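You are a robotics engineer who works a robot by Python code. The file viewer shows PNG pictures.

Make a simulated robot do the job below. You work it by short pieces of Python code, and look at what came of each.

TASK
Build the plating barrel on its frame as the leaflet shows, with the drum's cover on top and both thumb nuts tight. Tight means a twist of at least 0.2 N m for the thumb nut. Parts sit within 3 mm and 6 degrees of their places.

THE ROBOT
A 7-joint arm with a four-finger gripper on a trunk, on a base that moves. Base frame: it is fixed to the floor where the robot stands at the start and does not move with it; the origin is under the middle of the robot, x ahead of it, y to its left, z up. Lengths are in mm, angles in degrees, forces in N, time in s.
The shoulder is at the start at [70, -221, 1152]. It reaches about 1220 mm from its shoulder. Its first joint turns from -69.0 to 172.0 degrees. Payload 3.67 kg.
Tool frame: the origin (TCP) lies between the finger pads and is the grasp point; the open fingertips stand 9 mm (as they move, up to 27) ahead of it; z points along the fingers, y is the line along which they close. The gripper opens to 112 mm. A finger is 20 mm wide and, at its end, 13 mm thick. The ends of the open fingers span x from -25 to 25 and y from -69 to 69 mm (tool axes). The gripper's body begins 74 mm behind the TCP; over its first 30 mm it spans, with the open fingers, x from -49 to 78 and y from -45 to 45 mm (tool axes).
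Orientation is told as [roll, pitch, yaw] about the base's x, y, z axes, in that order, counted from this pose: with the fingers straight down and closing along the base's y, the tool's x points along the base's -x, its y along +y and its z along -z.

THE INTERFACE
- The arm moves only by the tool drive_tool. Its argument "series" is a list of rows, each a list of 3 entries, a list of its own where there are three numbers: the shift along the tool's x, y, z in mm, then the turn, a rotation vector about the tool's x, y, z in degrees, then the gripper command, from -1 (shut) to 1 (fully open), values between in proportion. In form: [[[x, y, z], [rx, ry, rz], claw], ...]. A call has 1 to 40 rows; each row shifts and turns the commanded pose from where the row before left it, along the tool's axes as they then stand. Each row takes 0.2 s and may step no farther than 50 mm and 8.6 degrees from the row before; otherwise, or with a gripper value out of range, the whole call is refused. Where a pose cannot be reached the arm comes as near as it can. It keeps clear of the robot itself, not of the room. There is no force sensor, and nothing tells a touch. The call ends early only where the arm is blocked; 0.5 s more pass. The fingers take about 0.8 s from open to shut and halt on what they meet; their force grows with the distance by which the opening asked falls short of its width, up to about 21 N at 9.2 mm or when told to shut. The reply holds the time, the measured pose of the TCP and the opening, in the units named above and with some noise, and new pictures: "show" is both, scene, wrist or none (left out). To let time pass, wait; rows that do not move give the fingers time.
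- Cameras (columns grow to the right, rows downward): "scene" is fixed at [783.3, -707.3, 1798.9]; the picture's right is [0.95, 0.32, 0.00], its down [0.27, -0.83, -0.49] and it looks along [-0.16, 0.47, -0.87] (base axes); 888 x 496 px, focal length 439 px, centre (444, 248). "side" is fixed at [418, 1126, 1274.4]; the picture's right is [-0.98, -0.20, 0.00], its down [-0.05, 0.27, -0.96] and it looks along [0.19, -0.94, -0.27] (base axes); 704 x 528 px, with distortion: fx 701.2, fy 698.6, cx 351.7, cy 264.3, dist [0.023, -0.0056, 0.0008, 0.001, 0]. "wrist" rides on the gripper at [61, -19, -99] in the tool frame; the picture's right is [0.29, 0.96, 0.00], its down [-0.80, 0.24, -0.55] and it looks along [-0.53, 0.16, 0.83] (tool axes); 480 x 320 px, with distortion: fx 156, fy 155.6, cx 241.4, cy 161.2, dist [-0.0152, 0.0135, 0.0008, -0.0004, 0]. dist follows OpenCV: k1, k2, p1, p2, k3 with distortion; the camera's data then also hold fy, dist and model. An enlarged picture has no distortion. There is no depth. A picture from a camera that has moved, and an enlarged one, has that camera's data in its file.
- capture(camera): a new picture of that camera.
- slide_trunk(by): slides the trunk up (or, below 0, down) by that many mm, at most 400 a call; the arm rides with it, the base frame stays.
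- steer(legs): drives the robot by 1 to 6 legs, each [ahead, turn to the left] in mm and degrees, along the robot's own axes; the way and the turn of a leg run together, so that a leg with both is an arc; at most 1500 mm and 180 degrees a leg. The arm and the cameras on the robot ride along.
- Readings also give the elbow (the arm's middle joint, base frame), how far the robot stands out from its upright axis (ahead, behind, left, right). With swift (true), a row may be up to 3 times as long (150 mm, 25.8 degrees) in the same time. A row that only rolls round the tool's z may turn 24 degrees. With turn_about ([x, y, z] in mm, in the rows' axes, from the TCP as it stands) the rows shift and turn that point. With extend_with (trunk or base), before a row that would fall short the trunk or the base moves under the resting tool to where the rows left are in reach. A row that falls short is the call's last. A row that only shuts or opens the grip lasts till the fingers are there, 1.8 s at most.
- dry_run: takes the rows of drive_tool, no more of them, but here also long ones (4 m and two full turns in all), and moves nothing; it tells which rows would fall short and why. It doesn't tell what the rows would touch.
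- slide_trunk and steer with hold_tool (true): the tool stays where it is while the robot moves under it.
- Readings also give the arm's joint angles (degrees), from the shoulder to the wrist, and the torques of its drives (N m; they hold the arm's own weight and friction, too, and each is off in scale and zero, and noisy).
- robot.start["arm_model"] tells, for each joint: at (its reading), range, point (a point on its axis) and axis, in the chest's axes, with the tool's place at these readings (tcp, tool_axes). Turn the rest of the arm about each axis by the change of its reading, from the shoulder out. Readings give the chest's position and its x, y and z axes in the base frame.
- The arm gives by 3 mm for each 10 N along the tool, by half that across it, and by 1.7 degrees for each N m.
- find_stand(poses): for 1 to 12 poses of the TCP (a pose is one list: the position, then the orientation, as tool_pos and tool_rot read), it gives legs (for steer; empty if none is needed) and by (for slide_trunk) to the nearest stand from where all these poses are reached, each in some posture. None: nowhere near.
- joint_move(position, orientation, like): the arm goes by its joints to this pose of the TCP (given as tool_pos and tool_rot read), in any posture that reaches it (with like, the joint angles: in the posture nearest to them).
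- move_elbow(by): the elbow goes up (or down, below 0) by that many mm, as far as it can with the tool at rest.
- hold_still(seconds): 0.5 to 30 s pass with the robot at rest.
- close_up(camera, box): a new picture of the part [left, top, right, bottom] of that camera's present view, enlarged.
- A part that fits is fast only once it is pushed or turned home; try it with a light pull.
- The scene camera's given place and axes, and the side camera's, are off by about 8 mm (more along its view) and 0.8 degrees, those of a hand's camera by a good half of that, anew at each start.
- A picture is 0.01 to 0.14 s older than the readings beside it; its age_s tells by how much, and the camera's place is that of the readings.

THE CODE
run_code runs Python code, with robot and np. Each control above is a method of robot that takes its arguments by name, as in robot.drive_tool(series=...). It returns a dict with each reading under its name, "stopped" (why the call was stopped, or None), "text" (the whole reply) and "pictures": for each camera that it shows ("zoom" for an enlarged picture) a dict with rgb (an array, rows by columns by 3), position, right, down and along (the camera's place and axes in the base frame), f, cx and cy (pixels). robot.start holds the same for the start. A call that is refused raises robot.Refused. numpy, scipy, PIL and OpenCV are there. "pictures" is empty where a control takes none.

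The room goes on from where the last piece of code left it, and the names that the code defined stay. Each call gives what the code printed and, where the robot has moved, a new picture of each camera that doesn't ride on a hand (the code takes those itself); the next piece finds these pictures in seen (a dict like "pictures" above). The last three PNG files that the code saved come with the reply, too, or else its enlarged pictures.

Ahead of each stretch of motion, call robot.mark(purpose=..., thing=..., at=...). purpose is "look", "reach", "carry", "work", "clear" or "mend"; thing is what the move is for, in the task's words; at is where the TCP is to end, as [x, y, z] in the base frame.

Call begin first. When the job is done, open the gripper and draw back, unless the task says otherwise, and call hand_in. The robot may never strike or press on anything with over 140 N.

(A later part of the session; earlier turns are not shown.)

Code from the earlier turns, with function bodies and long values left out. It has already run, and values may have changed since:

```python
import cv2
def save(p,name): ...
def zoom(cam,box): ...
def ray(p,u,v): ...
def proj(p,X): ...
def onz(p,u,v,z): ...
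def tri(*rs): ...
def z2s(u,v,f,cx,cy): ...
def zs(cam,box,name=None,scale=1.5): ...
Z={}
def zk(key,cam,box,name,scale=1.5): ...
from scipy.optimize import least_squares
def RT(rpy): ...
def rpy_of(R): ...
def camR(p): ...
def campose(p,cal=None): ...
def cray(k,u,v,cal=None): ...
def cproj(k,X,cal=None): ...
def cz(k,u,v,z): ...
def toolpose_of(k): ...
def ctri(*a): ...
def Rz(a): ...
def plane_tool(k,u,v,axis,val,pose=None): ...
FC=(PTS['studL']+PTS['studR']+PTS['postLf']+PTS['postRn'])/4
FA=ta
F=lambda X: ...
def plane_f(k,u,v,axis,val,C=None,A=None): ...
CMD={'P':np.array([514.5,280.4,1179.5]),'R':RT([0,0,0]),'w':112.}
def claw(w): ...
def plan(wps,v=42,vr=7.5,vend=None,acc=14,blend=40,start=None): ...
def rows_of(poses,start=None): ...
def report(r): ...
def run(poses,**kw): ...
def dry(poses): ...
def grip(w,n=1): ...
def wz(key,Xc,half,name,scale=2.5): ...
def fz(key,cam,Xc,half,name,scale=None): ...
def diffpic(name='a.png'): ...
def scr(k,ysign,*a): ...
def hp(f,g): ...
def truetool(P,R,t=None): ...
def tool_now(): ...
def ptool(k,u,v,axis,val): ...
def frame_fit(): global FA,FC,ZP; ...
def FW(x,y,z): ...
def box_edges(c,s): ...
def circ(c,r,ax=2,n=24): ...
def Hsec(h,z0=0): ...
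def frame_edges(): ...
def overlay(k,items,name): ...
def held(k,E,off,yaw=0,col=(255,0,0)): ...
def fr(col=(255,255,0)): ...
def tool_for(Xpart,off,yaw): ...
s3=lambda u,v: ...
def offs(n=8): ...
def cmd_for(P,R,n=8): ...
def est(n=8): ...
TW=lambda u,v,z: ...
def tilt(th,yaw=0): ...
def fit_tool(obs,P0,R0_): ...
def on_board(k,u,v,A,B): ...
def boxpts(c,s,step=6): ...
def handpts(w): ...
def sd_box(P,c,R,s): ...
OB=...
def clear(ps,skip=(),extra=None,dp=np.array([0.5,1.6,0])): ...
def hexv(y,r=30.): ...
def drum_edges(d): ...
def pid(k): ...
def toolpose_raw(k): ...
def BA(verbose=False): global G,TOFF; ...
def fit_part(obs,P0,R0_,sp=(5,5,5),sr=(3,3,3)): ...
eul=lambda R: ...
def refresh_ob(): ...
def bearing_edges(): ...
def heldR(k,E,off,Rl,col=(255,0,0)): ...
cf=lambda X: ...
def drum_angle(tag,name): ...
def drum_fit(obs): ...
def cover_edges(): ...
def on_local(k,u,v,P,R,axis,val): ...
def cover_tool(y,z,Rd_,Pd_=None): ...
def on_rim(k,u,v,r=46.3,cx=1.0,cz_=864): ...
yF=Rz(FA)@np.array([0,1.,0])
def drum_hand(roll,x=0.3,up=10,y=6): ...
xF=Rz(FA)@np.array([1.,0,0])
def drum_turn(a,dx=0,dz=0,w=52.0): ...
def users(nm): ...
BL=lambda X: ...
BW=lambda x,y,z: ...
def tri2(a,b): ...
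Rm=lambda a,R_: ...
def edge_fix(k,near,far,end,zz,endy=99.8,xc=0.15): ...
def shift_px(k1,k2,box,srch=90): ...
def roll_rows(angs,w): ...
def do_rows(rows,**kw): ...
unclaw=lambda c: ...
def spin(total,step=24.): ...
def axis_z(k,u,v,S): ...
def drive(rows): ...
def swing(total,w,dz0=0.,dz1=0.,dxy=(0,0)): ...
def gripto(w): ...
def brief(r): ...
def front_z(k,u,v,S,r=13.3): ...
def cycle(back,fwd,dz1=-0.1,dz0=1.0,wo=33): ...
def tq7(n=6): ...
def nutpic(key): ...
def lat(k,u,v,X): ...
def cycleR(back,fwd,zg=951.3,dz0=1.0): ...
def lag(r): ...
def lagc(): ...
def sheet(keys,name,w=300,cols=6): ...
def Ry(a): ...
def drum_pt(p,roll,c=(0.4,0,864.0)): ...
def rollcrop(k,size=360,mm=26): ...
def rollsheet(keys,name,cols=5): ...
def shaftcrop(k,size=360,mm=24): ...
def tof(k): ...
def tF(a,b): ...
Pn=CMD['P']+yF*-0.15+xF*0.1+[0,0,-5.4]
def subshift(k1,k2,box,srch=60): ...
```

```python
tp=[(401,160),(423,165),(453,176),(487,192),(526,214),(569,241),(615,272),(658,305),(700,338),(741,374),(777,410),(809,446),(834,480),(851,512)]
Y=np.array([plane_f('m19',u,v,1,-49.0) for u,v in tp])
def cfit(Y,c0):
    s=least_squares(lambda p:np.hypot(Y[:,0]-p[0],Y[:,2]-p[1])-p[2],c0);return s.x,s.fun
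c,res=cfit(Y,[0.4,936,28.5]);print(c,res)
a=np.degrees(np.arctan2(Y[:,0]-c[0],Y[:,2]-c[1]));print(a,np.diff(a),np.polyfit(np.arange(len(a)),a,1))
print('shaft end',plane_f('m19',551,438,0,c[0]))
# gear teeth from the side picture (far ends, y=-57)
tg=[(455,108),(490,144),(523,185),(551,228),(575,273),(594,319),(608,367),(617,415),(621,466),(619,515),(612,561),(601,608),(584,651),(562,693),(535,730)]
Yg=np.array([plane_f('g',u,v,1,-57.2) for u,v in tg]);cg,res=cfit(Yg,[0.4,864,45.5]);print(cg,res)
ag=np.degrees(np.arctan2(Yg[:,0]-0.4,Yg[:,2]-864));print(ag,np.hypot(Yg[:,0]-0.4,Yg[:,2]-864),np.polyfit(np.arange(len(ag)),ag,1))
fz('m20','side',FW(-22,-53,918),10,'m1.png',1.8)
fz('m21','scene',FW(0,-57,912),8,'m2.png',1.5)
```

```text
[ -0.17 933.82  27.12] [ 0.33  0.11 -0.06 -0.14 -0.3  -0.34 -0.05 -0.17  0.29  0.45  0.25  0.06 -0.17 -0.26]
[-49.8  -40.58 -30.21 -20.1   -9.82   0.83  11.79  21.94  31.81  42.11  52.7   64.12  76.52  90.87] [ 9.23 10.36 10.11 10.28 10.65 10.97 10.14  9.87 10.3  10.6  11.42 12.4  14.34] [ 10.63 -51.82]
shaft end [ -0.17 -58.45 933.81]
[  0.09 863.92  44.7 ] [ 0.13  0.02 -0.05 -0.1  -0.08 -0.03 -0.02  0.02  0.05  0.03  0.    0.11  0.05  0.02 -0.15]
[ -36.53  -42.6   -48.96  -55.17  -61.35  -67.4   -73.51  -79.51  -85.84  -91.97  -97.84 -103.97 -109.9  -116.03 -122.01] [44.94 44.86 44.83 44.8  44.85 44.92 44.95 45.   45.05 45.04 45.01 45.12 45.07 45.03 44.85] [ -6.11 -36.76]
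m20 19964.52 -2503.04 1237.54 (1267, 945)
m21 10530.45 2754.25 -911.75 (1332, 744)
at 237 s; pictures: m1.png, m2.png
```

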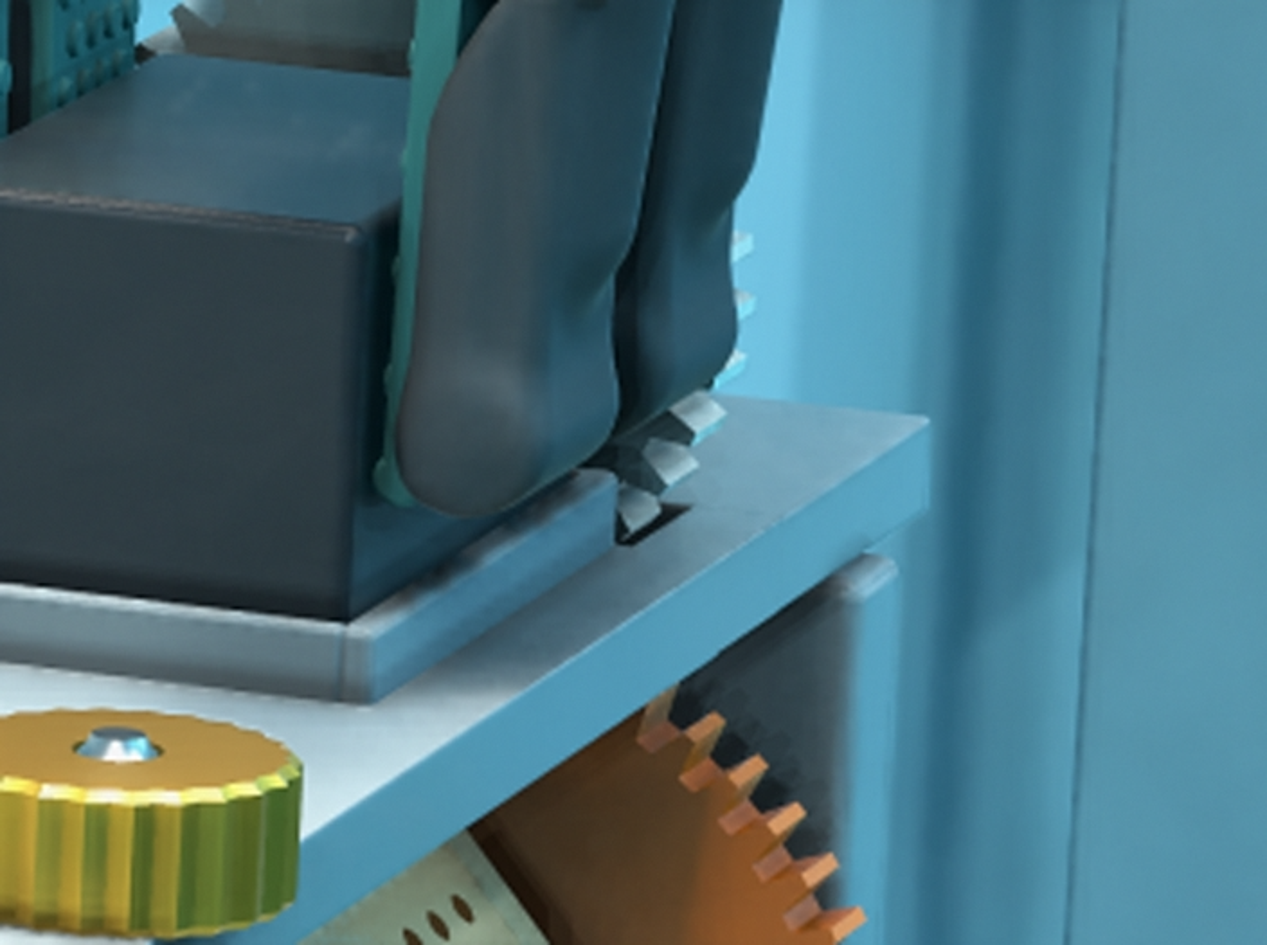

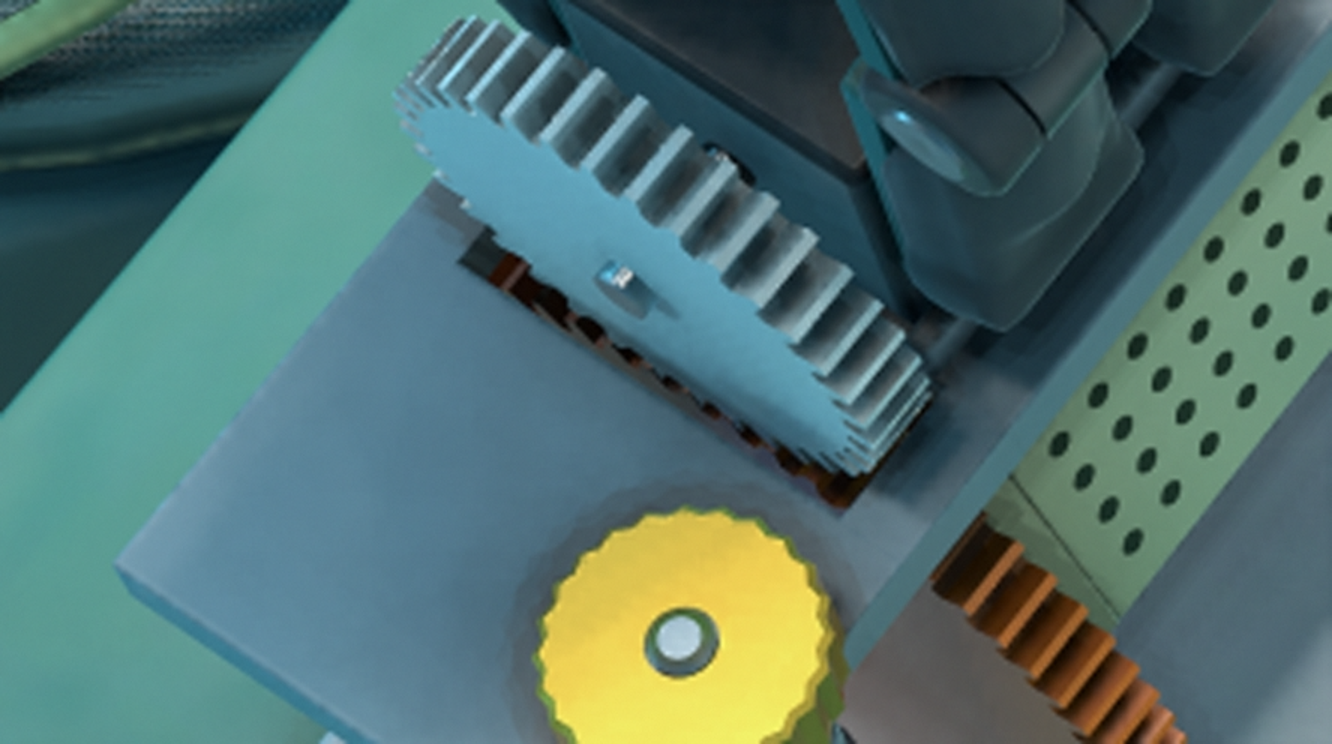

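```python
OB['motor']=(FW(0,-15,934.1),Rz(FA),(36,56,36));OB['pinion']=(FW(0,-53,934.1),Rz(FA),(57,8,40));OB['pinion2']=(FW(0,-53,934.1),Rz(FA),(40,8,57))
Ps=CMD['P']+[0,0,-0.5]
st=dict(P=Ps,R=CMD['R'].copy(),w=78.)
Pg=Ps+xF*6.3+yF*-20.8;Pg[2]=921.3
wps=[(Ps+xF*5+yF*-14+[0,0,-12],None,78,16),(Pg+[0,0,10],None,78,16),(Pg,None,78,10)]
ps=plan(wps,start=st,blend=10);print(len(ps),[F(p[0]) for p in ps])
dpv=FW(0.2,-17.4,958.0)-CMD['P'];print(dpv)
clear(plan(wps,start=st,blend=10,v=3,acc=2),dp=dpv,skip=('gearF',))
```

```text
4 [array([  3.14, -25.76, 950.67]), array([  5.7 , -34.19, 939.94]), array([  6.45, -38.12, 929.15]), array([  6.47, -38.25, 921.3 ])]
[ 0.04  0.04 -0.3 ]
clear {'postsR': (7.8, 8), 'studR': (24.1, 7), 'drumF': (11.2, 8), 'coverF': (19.8, 8), 'handleF': (26.9, 7), 'motor': (12.7, 8), 'bridgeF': (2.6, 6), 'rimF': (11.1, 6), 'nutR': (9.8, 6), 'pinion': (2.3, 8), 'pinion2': (6.2, 8)}
at 237 s; pictures: none, as the robot has not moved
```

```python
robot.mark(purpose='carry',thing='motor',at=Ps.tolist())
r=drive([[[0,0,0.5],[0,0,0],-1]])
robot.mark(purpose='clear',thing='motor',at=Ps.tolist())
r=gripto(78)
robot.mark(purpose='reach',thing='drum',at=Pg.tolist())
r=run(plan(wps,blend=10))
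fz('g1','side',FW(-38,-50,875),16,'m1.png',1.5)
print('gear',subshift('ref','g1',(560,480,640,640),20),'vertex',subshift('ref','g1',(330,420,440,540),30))
fz('m22','side',FW(0,-15,925),36,'m2.png',1.8)
wz('m23',FW(0,-40,915),100,'m3.png',2.5)
```

```text
t 238.8 stopped None | cmd [ 502.19 -411.54  921.3 ] [  -0.15    0.   -105.3 ] 78.0
  read [503.3, -411.3, 919.6] [0.0, 0.0, -105.2] open 77.3 | by cam [ 504.39 -410.78  921.84] [   0.16    0.2  -105.21]
  q [140.5, 82.2, 35.3, 132.3, 91.4, 82.5, -27.8] tq [20.11, -23.87, 17.8, -0.37, 0.28, 0.37, 0.13] elbow [150.4, -734.1, 1201.7] chest [-0.2, -0.6, 1151.9]
g1 16637.1 -2228.0 543.4000000000001 (1056, 788)
gear (0.33, -0.07, 0.926) vertex (0.05, 0.09, 0.994)
m22 12235.32 -1045.04 950.4399999999999 (1267, 945)
m23 924.75 661.75 468.0 (1200, 800)
at 239 s; pictures: scene, side, m1.png, m2.png, m3.png
```

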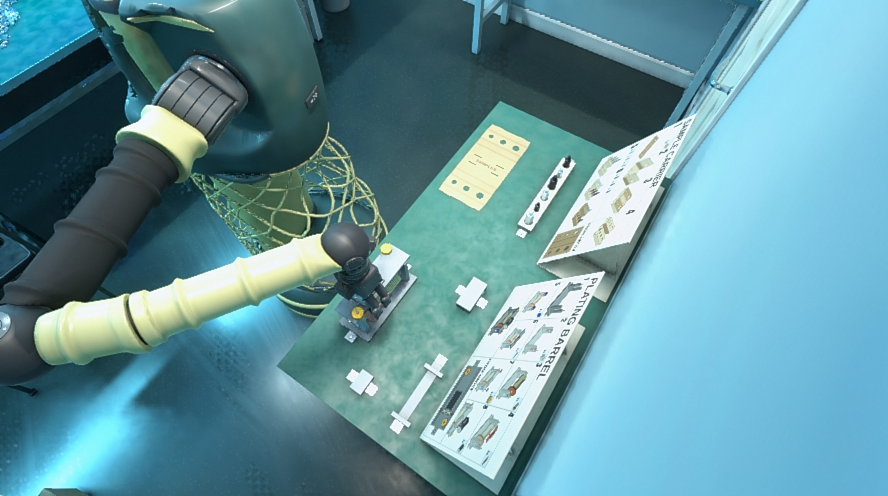

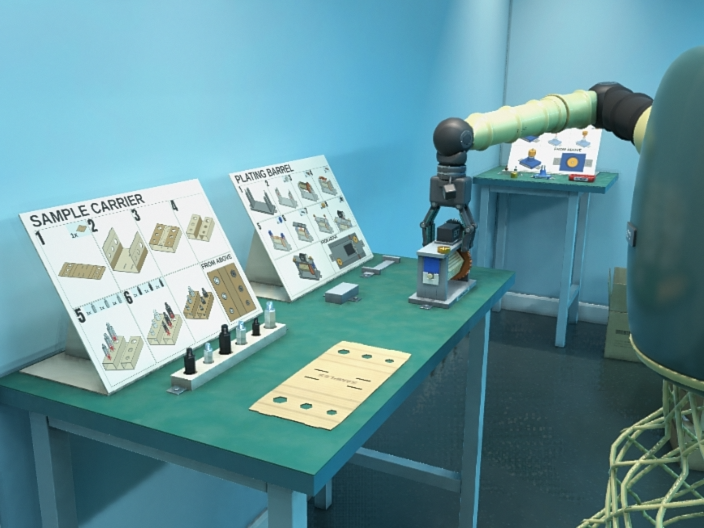

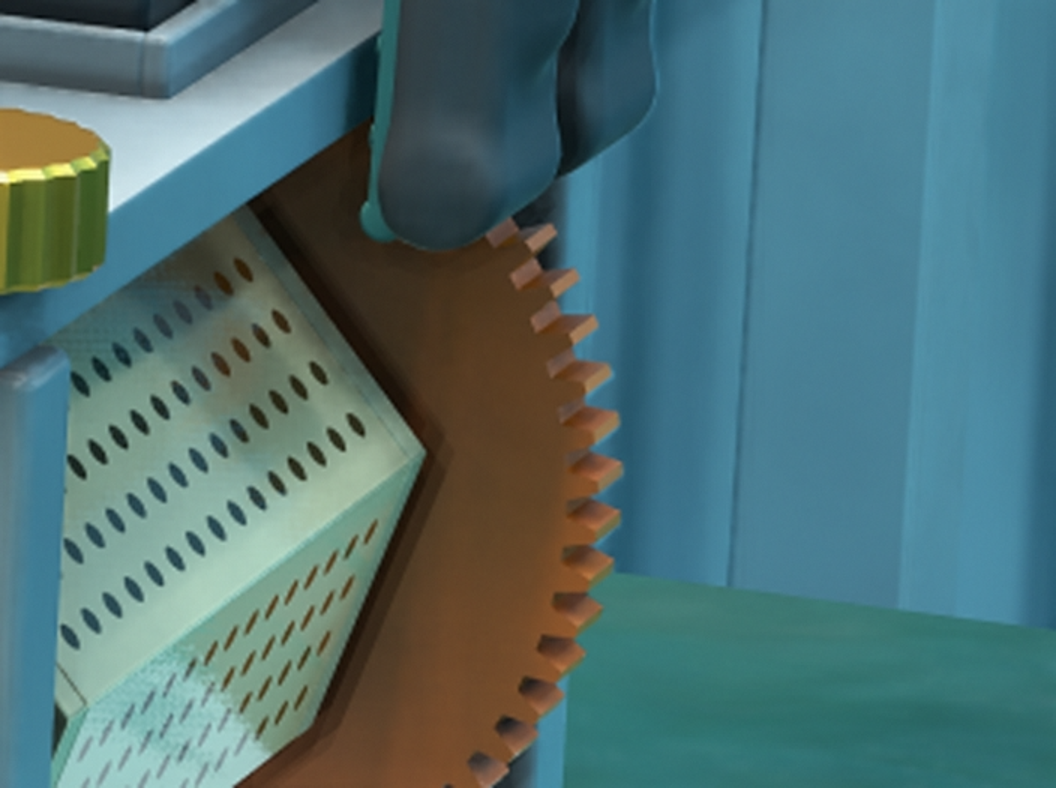

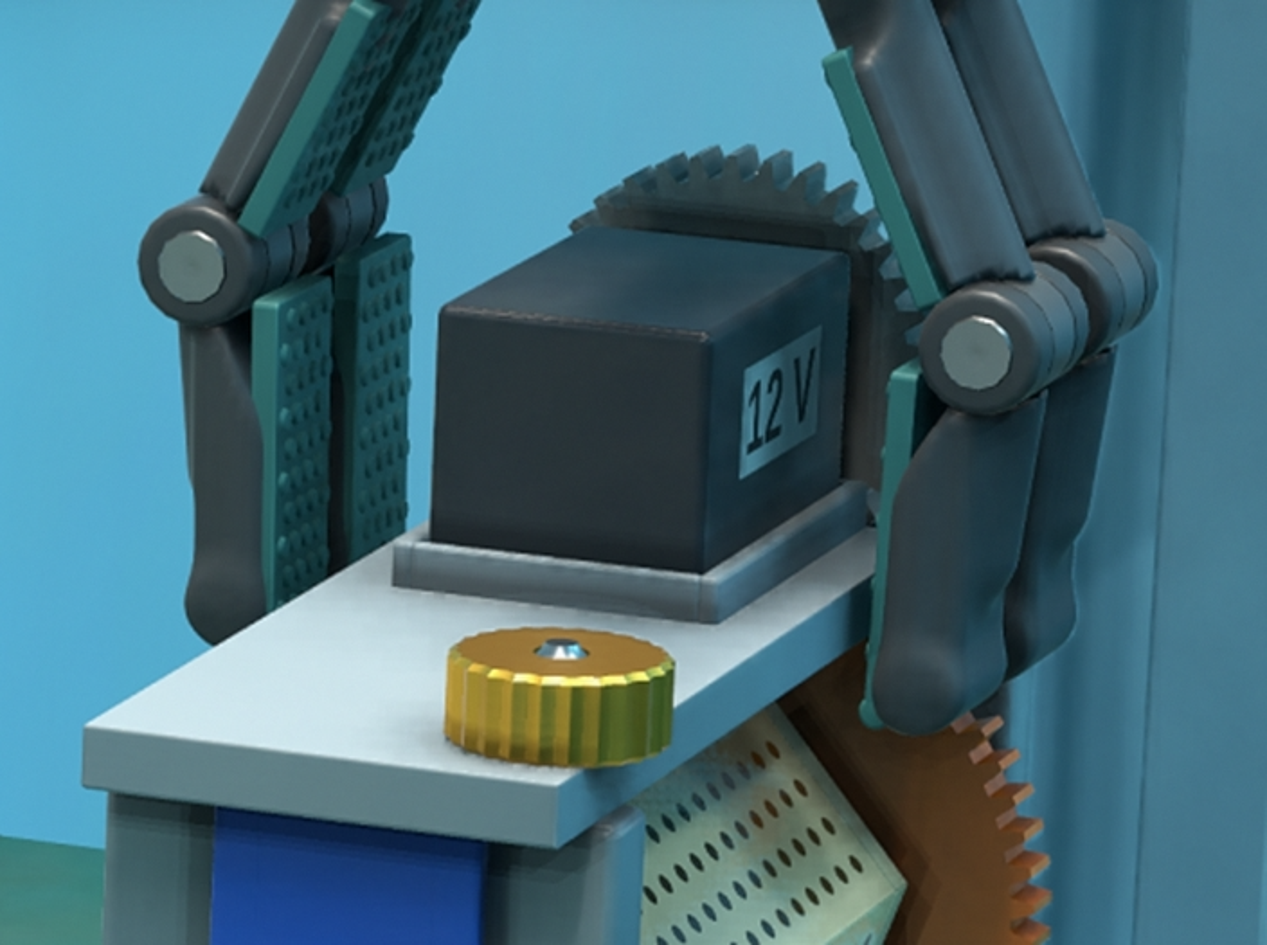

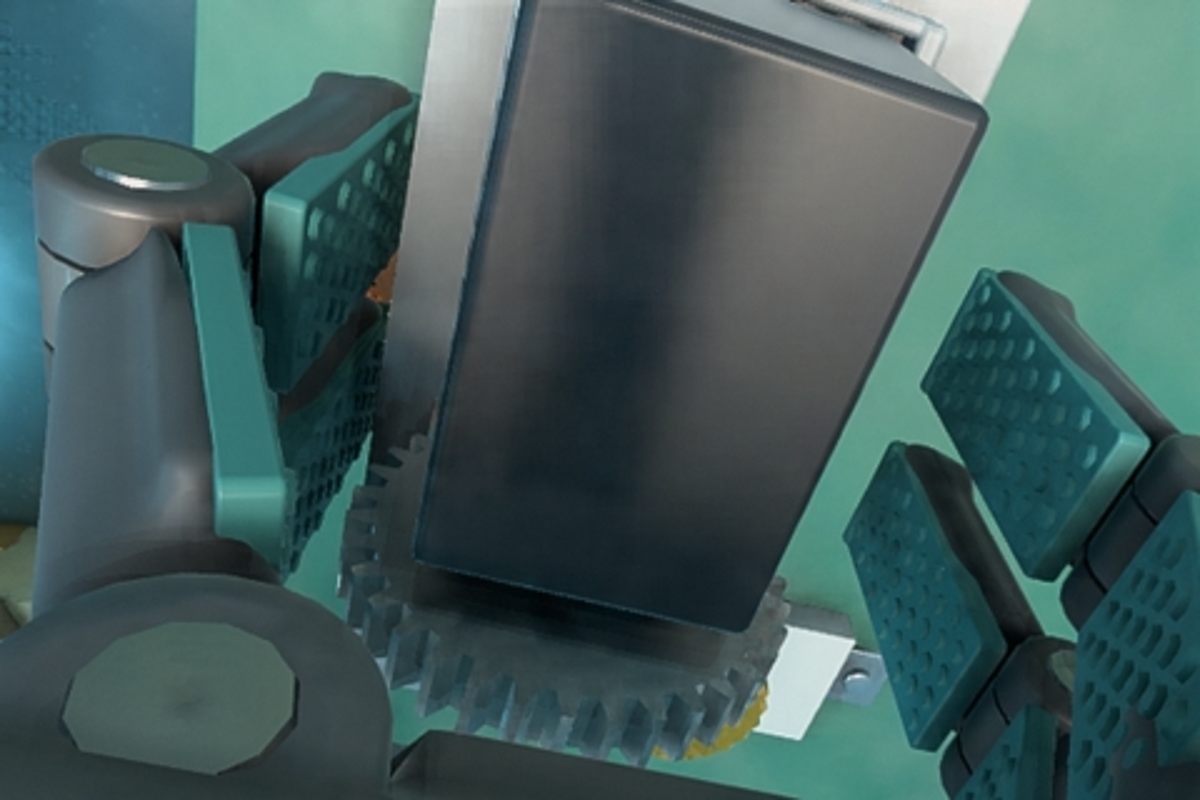

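```python
print('pad tip',plane_f('g1',378,241,1,-13.3),'pad inner',plane_f('g1',361,215,1,-13.3),'bulb bottom',plane_f('g1',440,250,1,-14.5))
print('tool',F(tool_now()[0]))
print('motor top',plane_f('m22',708,335,1,13.0),plane_f('m22',441,308,1,13.0))
def rollnow(name='m1.png',key='g2'):
    fz(key,'side',FW(-38,-50,875),16,name,1.5)
    a=cv2.cvtColor(np.ascontiguousarray(Z['ref']['rgb']),cv2.COLOR_RGB2GRAY).astype(np.float32);b=cv2.cvtColor(np.ascontiguousarray(Z[key]['rgb']),cv2.COLOR_RGB2GRAY).astype(np.float32)
    T_=a[425:485,385:440];m=cv2.matchTemplate(b[380:640,365:470],T_,cv2.TM_CCOEFF_NORMED);_,mx,_,l=cv2.minMaxLoc(m)
    dv=l[1]+380-425;du=l[0]+365-385
    angs=np.linspace(-20,25,181);vs=np.array([cproj('ref',drum_pt((-29.7,-44.5,0),x))[0][1] for x in angs]);v0=np.interp(11.2,angs,vs)
    roll=np.interp(v0+dv,vs[::-1],angs[::-1]);print('roll',round(roll,2),'du,dv',du,dv,'match',round(mx,2));return roll
rollnow()
```

```text
pad tip [-32.88 -13.3  897.75] pad inner [-31.12 -13.3  900.02] bulb bottom [-38.47 -14.5  897.31]
tool [  7.72 -36.98 921.82]
motor top [-17.37  13.   951.76] [ 17.33  13.   951.44]
g2 16637.1 -2228.0 543.4000000000001 (1056, 788)
roll 11.2 du,dv 0 0 match 0.99
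at 239 s; pictures: m1.png
```

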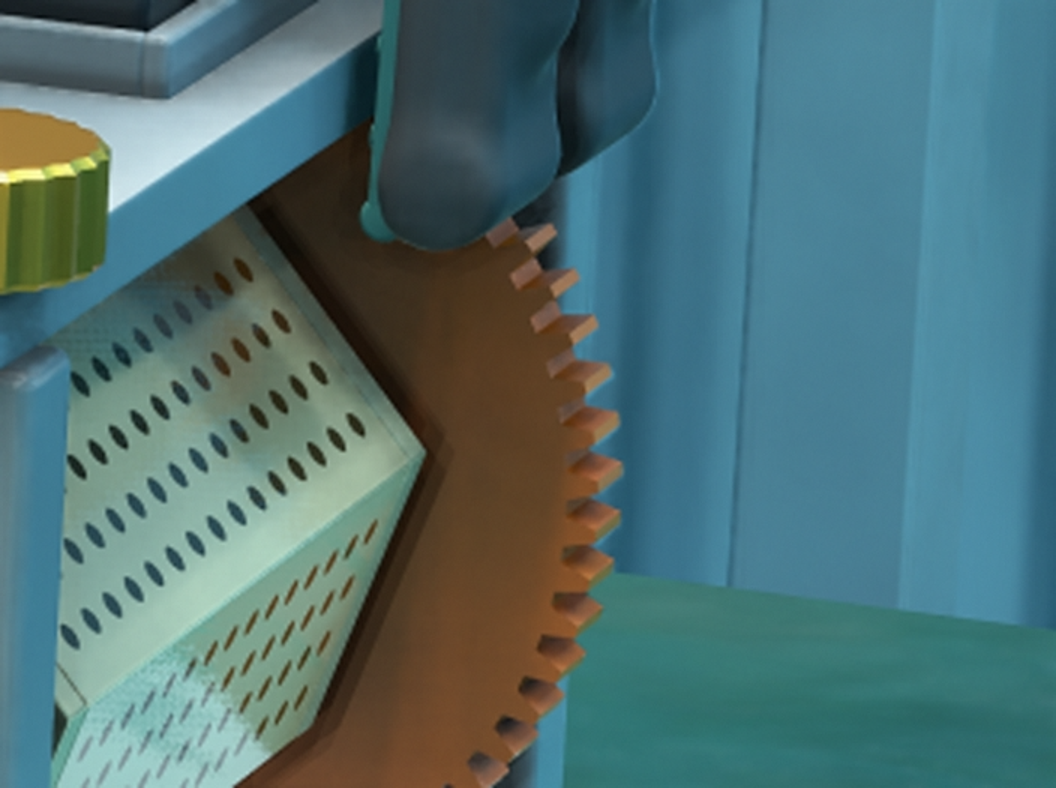

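```python
C0=np.array([-32.2,898.6]);PB0=CMD['P'].copy()
def rimpose(phi,rr):
    c=np.array([0.4-rr*np.sin(np.radians(phi)),864+rr*np.cos(np.radians(phi))])-C0
    return (PB0+xF*c[0]+np.array([0,0,c[1]]),CMD['R'],78.)
ps=[rimpose(46.5,45.3),rimpose(48.5,44.3),rimpose(52,44.2)]
robot.mark(purpose='work',thing='drum',at=ps[-1][0].tolist())
r=run(ps)
rollnow('m1.png','g3')
fz('m24','side',FW(0,-15,925),36,'m2.png',1.8);print('motor',subshift('m22','m24',(730,330,830,480),20),'pinion',subshift('m22','m24',(640,140,820,200),20))
```

```text
t 239.9 stopped None | cmd [ 500.03 -410.97  913.91] [  -0.15    0.   -105.3 ] 78.0
  read [500.9, -410.1, 912.5] [0.1, 0.0, -105.2] open 77.3 | by cam [ 501.1  -408.03  913.83] [   0.15    0.11 -105.24]
  q [140.0, 82.3, 34.8, 132.6, 90.5, 81.9, -27.5] tq [19.22, -24.47, 17.32, -0.49, 0.32, 0.16, 0.05] elbow [149.3, -733.0, 1201.4] chest [-0.4, -0.4, 1151.9]
g3 16637.1 -2228.0 543.4000000000001 (1056, 788)
roll 11.01 du,dv 0 1 match 0.98
m24 12235.32 -1045.04 950.4399999999999 (1267, 945)
motor (-0.01, -0.0, 0.989) pinion (-0.13, -0.22, 0.995)
at 240 s; pictures: scene, side, m1.png, m2.png
```

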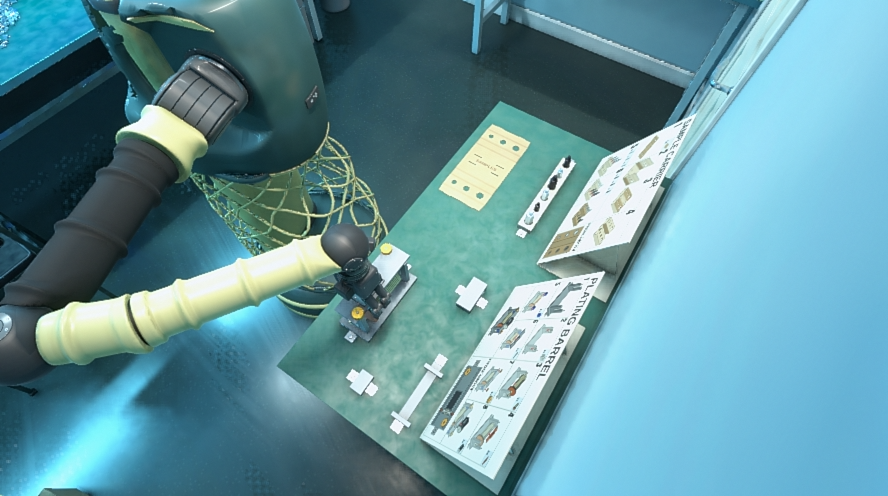

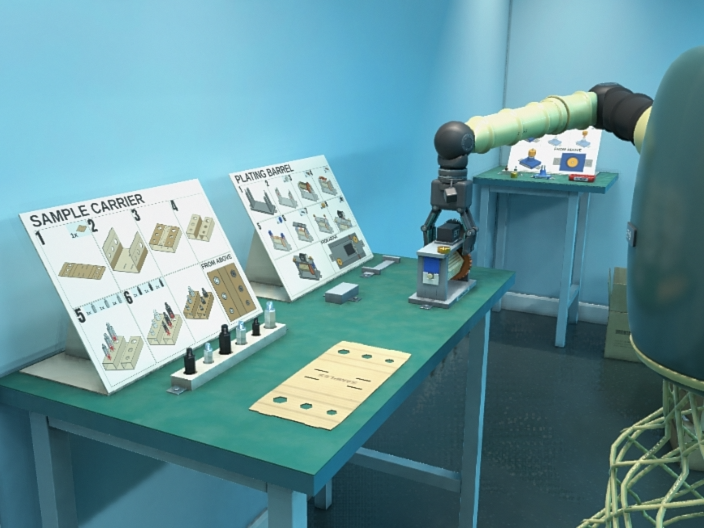

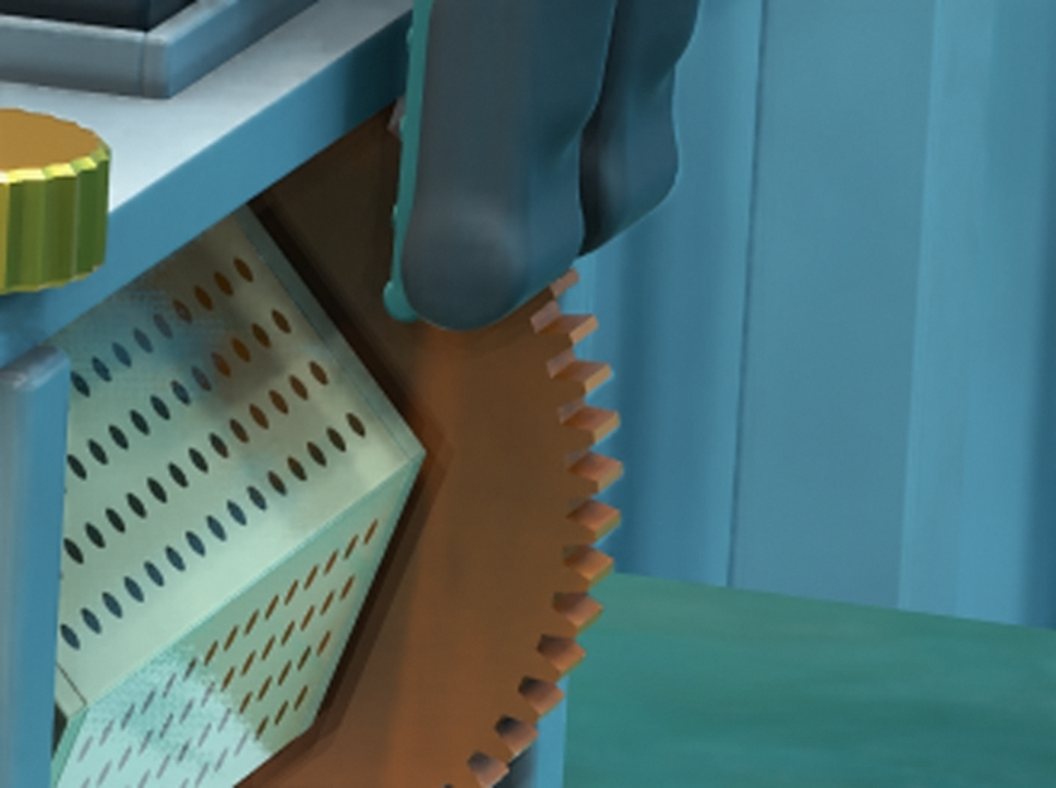

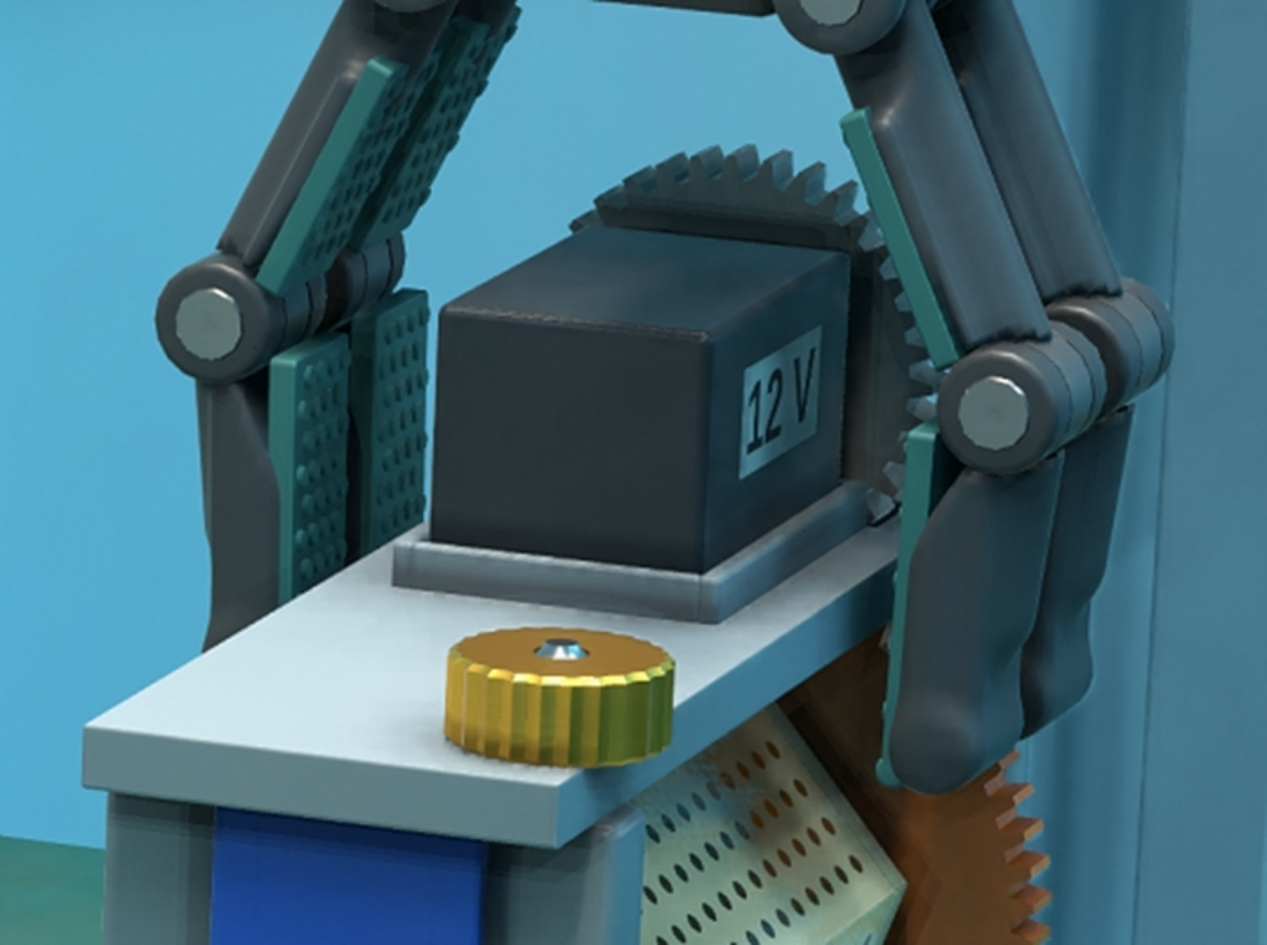

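```python
print('gear',subshift('ref','g3',(480,600,620,780),20),'finger',subshift('g1','g3',(350,170,470,255),100))
def kz(w): return np.sqrt(55.2**2-(w/2-15)**2)
def rimpose(phi,rr,w=86.):
    c=np.array([0.4-rr*np.sin(np.radians(phi)),864+rr*np.cos(np.radians(phi))])-C0+np.array([(w-78)/2,kz(w)-kz(78)])
    return (PB0+xF*c[0]+np.array([0,0,c[1]]),CMD['R'],w)
ps=[rimpose(52,44.5),rimpose(53,42.6),rimpose(54.5,41.7),rimpose(58,41.6)]
robot.mark(purpose='work',thing='drum',at=ps[-1][0].tolist())
gripto(86)
r=run(ps)
rollnow('m1.png','g4')
fz('m24','side',FW(0,-15,925),36,'m2.png',1.8);print('motor',subshift('m22','m24',(730,330,830,480),20),'pinion',subshift('m22','m24',(640,140,820,200),20))
```

```text
gear (-0.07, -0.03, 0.9) finger (22.86, 79.9, 0.966)
t 241.6 stopped None | cmd [ 503.46 -411.88  906.61] [  -0.15    0.   -105.3 ] 86.0
  read [504.1, -412.0, 906.1] [0.0, 0.0, -105.2] open 86.8 | by cam [ 503.68 -410.35  907.13] [   0.04    0.07 -105.26]
  q [139.3, 81.9, 34.4, 132.1, 90.2, 80.9, -27.8] tq [19.61, -23.49, 17.23, -0.08, 0.0, 0.22, 0.03] elbow [157.1, -734.0, 1202.5] chest [-0.5, -0.4, 1151.9]
g4 16637.1 -2228.0 543.4000000000001 (1056, 788)
roll 8.01 du,dv 2 17 match 0.97
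m24 12235.32 -1045.04 950.4399999999999 (1267, 945)
motor (0.01, -0.0, 0.991) pinion (-0.16, -0.39, 0.991)
at 242 s; pictures: scene, side, m1.png, m2.png
```

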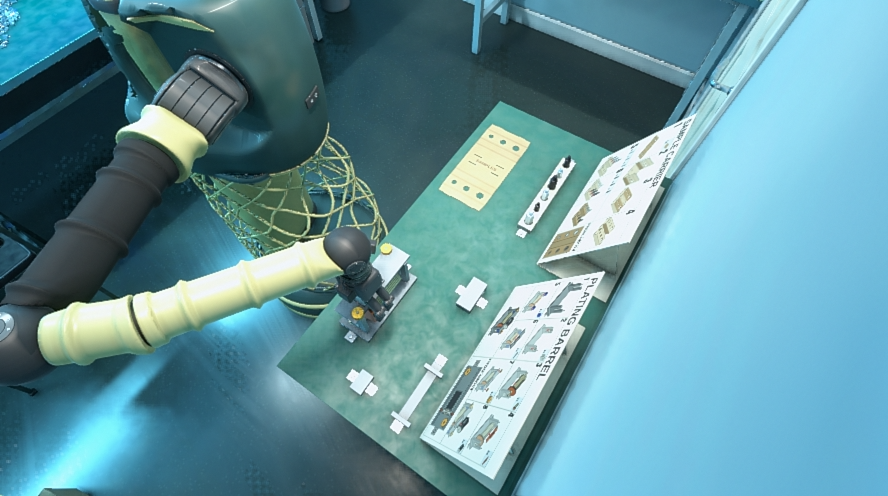

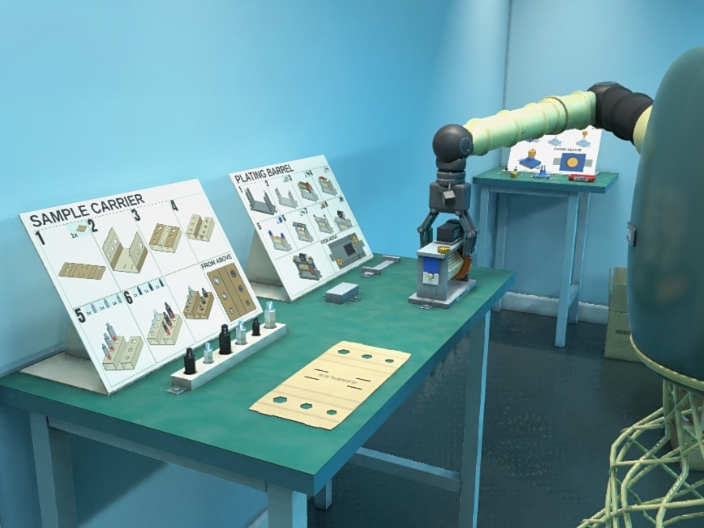

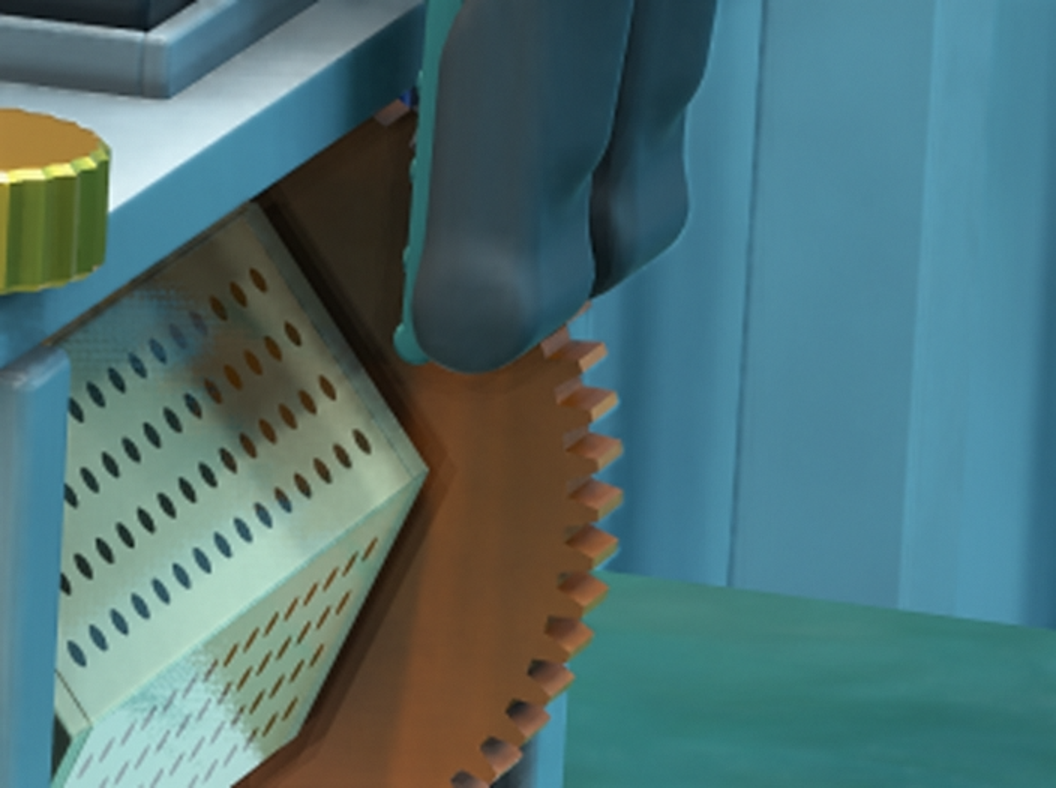

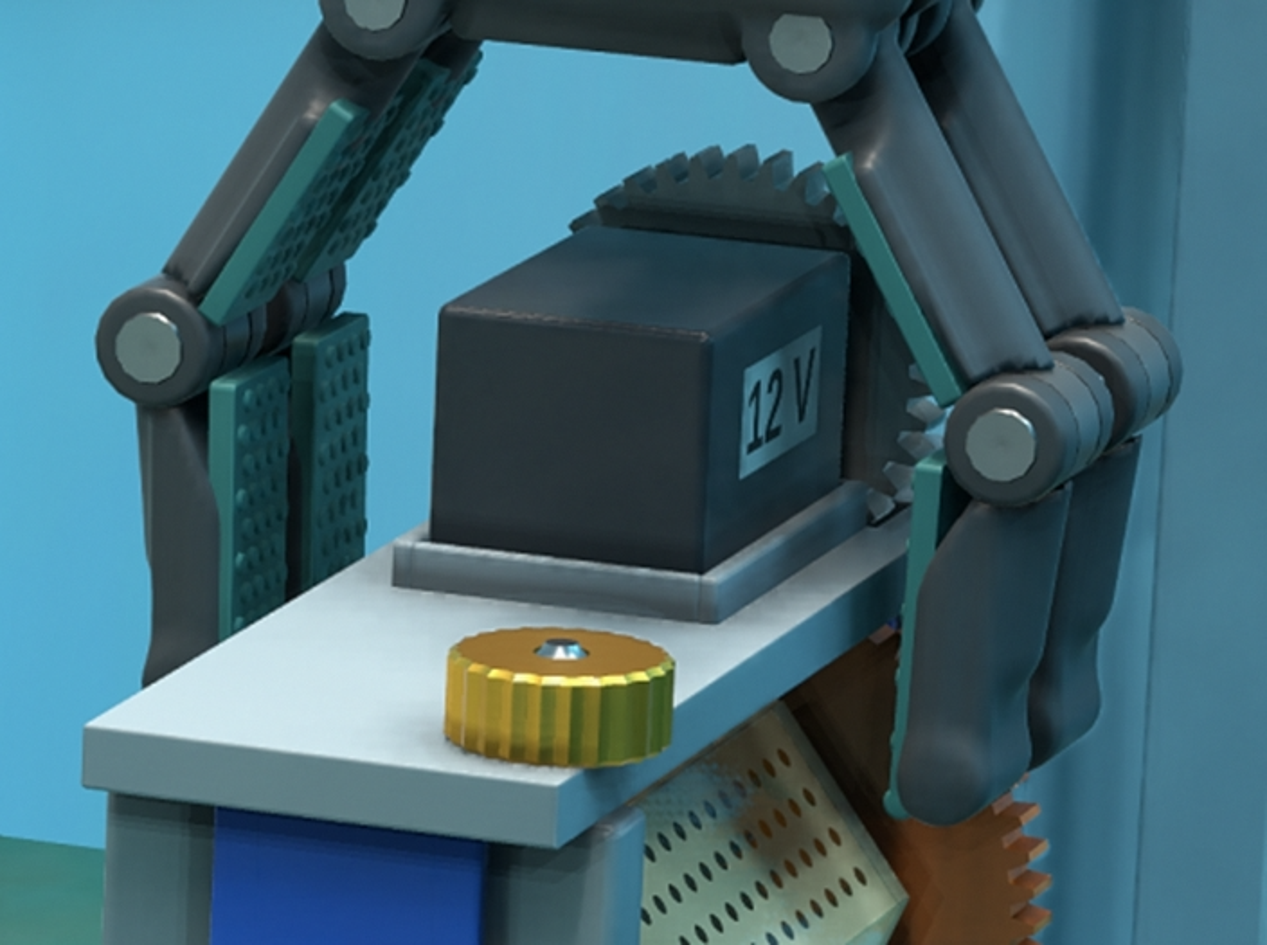

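```python
ps=[rimpose(61,41.8),rimpose(64,42.0),rimpose(65.7,42.1)]
print([F(p[0]) for p in ps])
clear(ps,dp=dpv,skip=('gearF','pinion','pinion2'))
robot.mark(purpose='work',thing='drum',at=ps[-1][0].tolist())
r=run(ps)
rollnow('m1.png','g5')
fz('m24','side',FW(0,-15,925),36,'m2.png',1.8);print('motor',subshift('m22','m24',(730,330,830,480),20),'pinion',subshift('m22','m24',(640,140,820,200),20))
```

```text
[array([  6.52, -38.25, 904.83]), array([  5.33, -38.25, 902.97]), array([  4.7 , -38.25, 901.89])]
clear {'postsR': (8.8, 0), 'studR': (25.6, 2), 'drumF': (7.2, 0), 'coverF': (21.8, 0), 'motor': (7.3, 2), 'bridgeF': (6.5, 0), 'rimF': (15.0, 0), 'nutR': (12.0, 2)}
t 242.6 stopped None | cmd [ 500.48 -411.08  901.89] [  -0.15    0.   -105.3 ] 86.0
  read [502.1, -411.3, 900.5] [0.1, 0.0, -105.2] open 86.3 | by cam [ 500.69 -410.    903.17] [   0.17    0.08 -105.27]
  q [139.0, 82.2, 34.1, 132.5, 89.5, 80.7, -27.5] tq [19.58, -23.91, 16.96, -0.47, 0.27, 0.12, -0.01] elbow [152.1, -733.6, 1198.3] chest [-0.4, -0.5, 1151.9]
g5 16637.1 -2228.0 543.4000000000001 (1056, 788)
roll 3.12 du,dv 3 43 match 0.95
m24 12235.32 -1045.04 950.4399999999999 (1267, 945)
motor (0.02, 0.0, 0.99) pinion (-0.38, 0.02, 0.975)
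at 243 s; pictures: scene, side, m1.png, m2.png
```

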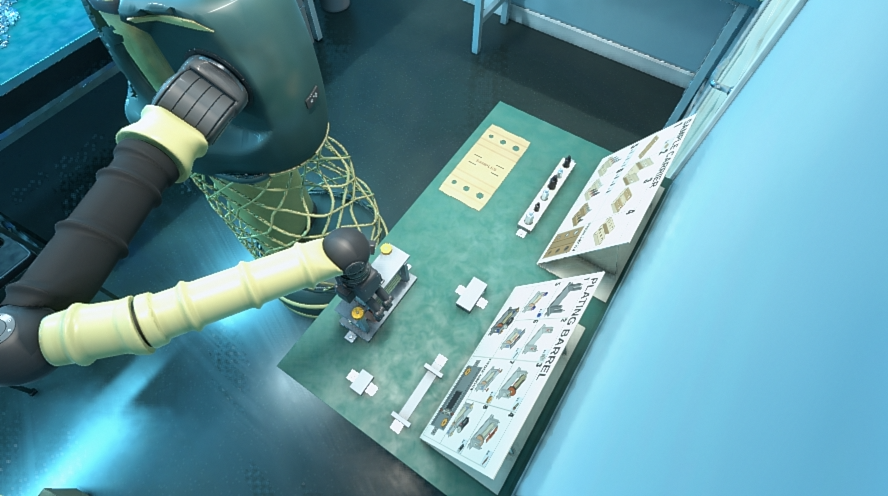

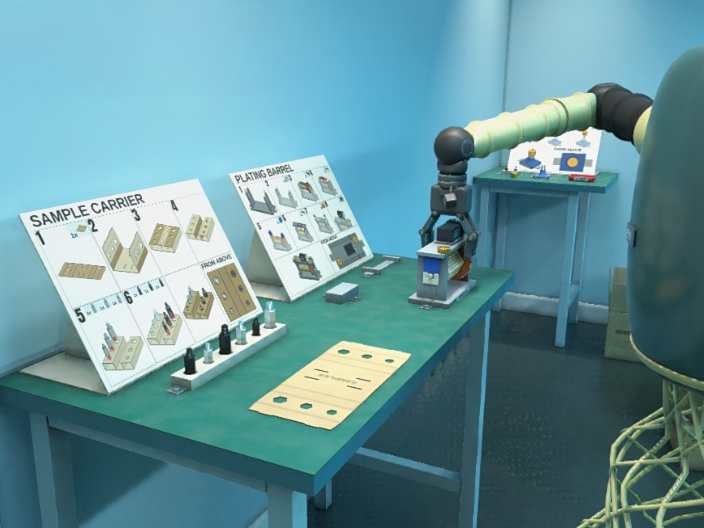

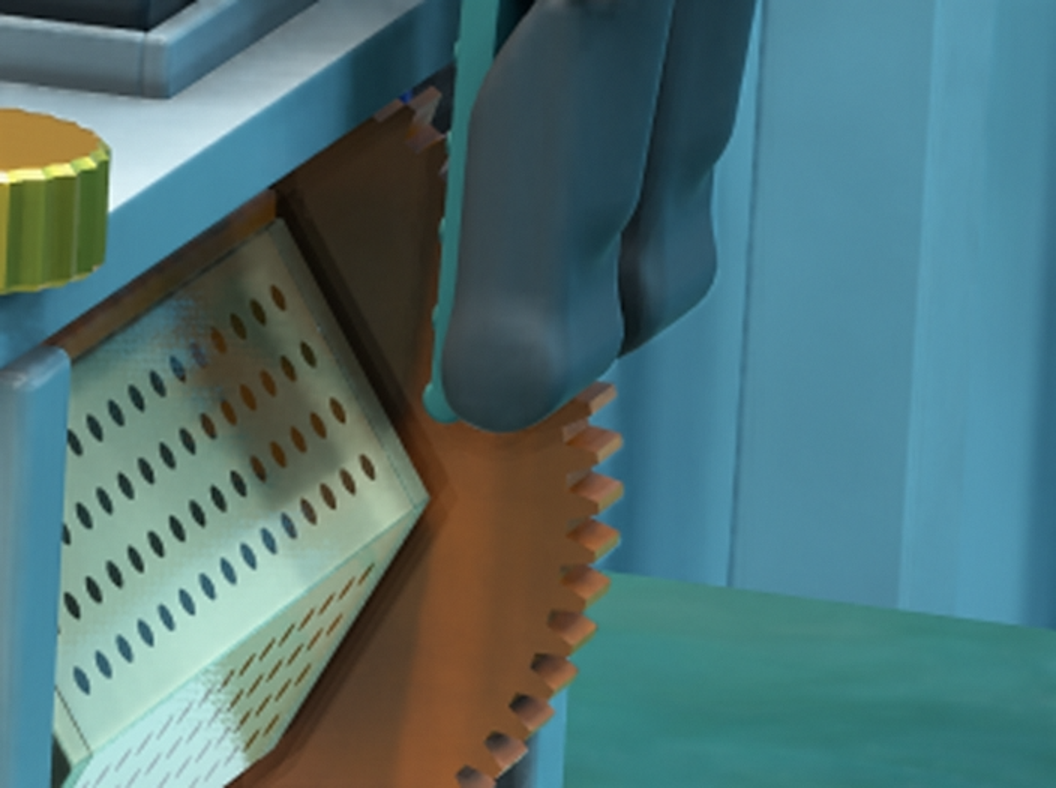

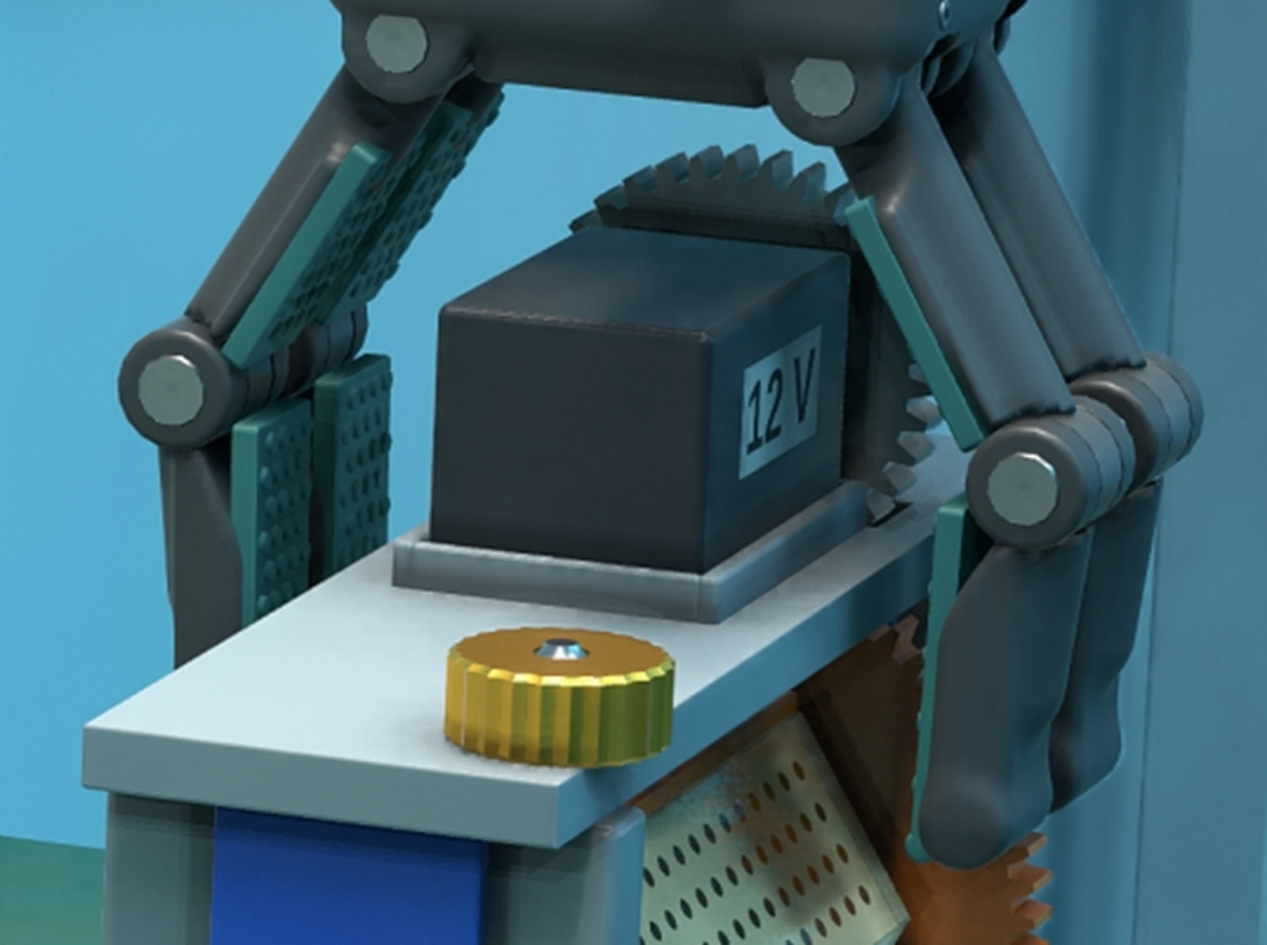

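```python
from scipy.ndimage import map_coordinates, gaussian_filter
from scipy.optimize import minimize
ss_,yy_=np.meshgrid(np.linspace(0.10,0.92,90),np.linspace(-42,25,260))
FACE=np.stack([-29.7+ss_*14.85,yy_,ss_*25.72],-1).reshape(-1,3)
def faceimg(k,roll,dy=0.,dx=0.):
    q=FACE@Ry(roll).T+np.array([0.4+dx,dy,864.]);X=q@Rz(FA).T+FC
    uv=cproj(k,X);g=Z[k].setdefault('gray',Z[k]['rgb'].astype(np.float32).mean(2))
    I=map_coordinates(g,[uv[:,1],uv[:,0]],order=1,mode='nearest').reshape(ss_.shape)
    I=np.log(I+8);return I-gaussian_filter(I,(14,9))
REFI=faceimg('ref',11.2)
def rollfine(k,guess):
    def cost(p): 
        I=faceimg(k,p[0],p[1]);return -np.sum(I*REFI)/np.sqrt(np.sum(I*I)*np.sum(REFI*REFI))
    g=min(np.arange(guess-2,guess+2.01,.25),key=lambda a:cost([a,0]))
    s=minimize(cost,[g,0],method='Nelder-Mead',options=dict(xatol=2e-3,fatol=1e-6,initial_simplex=[[g,0],[g+.2,0],[g,.3]]))
    return round(s.x[0],3),round(s.x[1],2),round(-s.fun,3)
for k,g in (('g',11.2),('g3',11.2),('g4',8),('g5',3.1)): print(k,rollfine(k,g))
def rollq(key='gq',name=None):
    import io,contextlib
    with contextlib.redirect_stdout(io.StringIO()): g=rollnow(name or '/tmp/gq.png',key)
    return rollfine(key,g)
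print(rollq())
r=robot.hold_still(seconds=1.0);print(r['time'],rollq())
print('finger g4->g5',subshift('g4','g5',(385,290,500,378),100),'g3->g4',subshift('g3','g4',(375,250,490,335),100))
```

```text
g (np.float64(11.2), np.float64(0.0), np.float64(1.0))
g3 (np.float64(11.186), np.float64(0.0), np.float64(0.924))
g4 (np.float64(7.609), np.float64(-0.28), np.float64(0.889))
g5 (np.float64(2.348), np.float64(-0.28), np.float64(0.871))
(np.float64(2.349), np.float64(-0.28), np.float64(0.871))
244.1 (np.float64(1.289), np.float64(-0.3), np.float64(0.876))
finger g4->g5 (28.36, 58.7, 0.851) g3->g4 (10.6, 42.54, 0.937)
at 244 s; pictures: scene, side, gq.png
```

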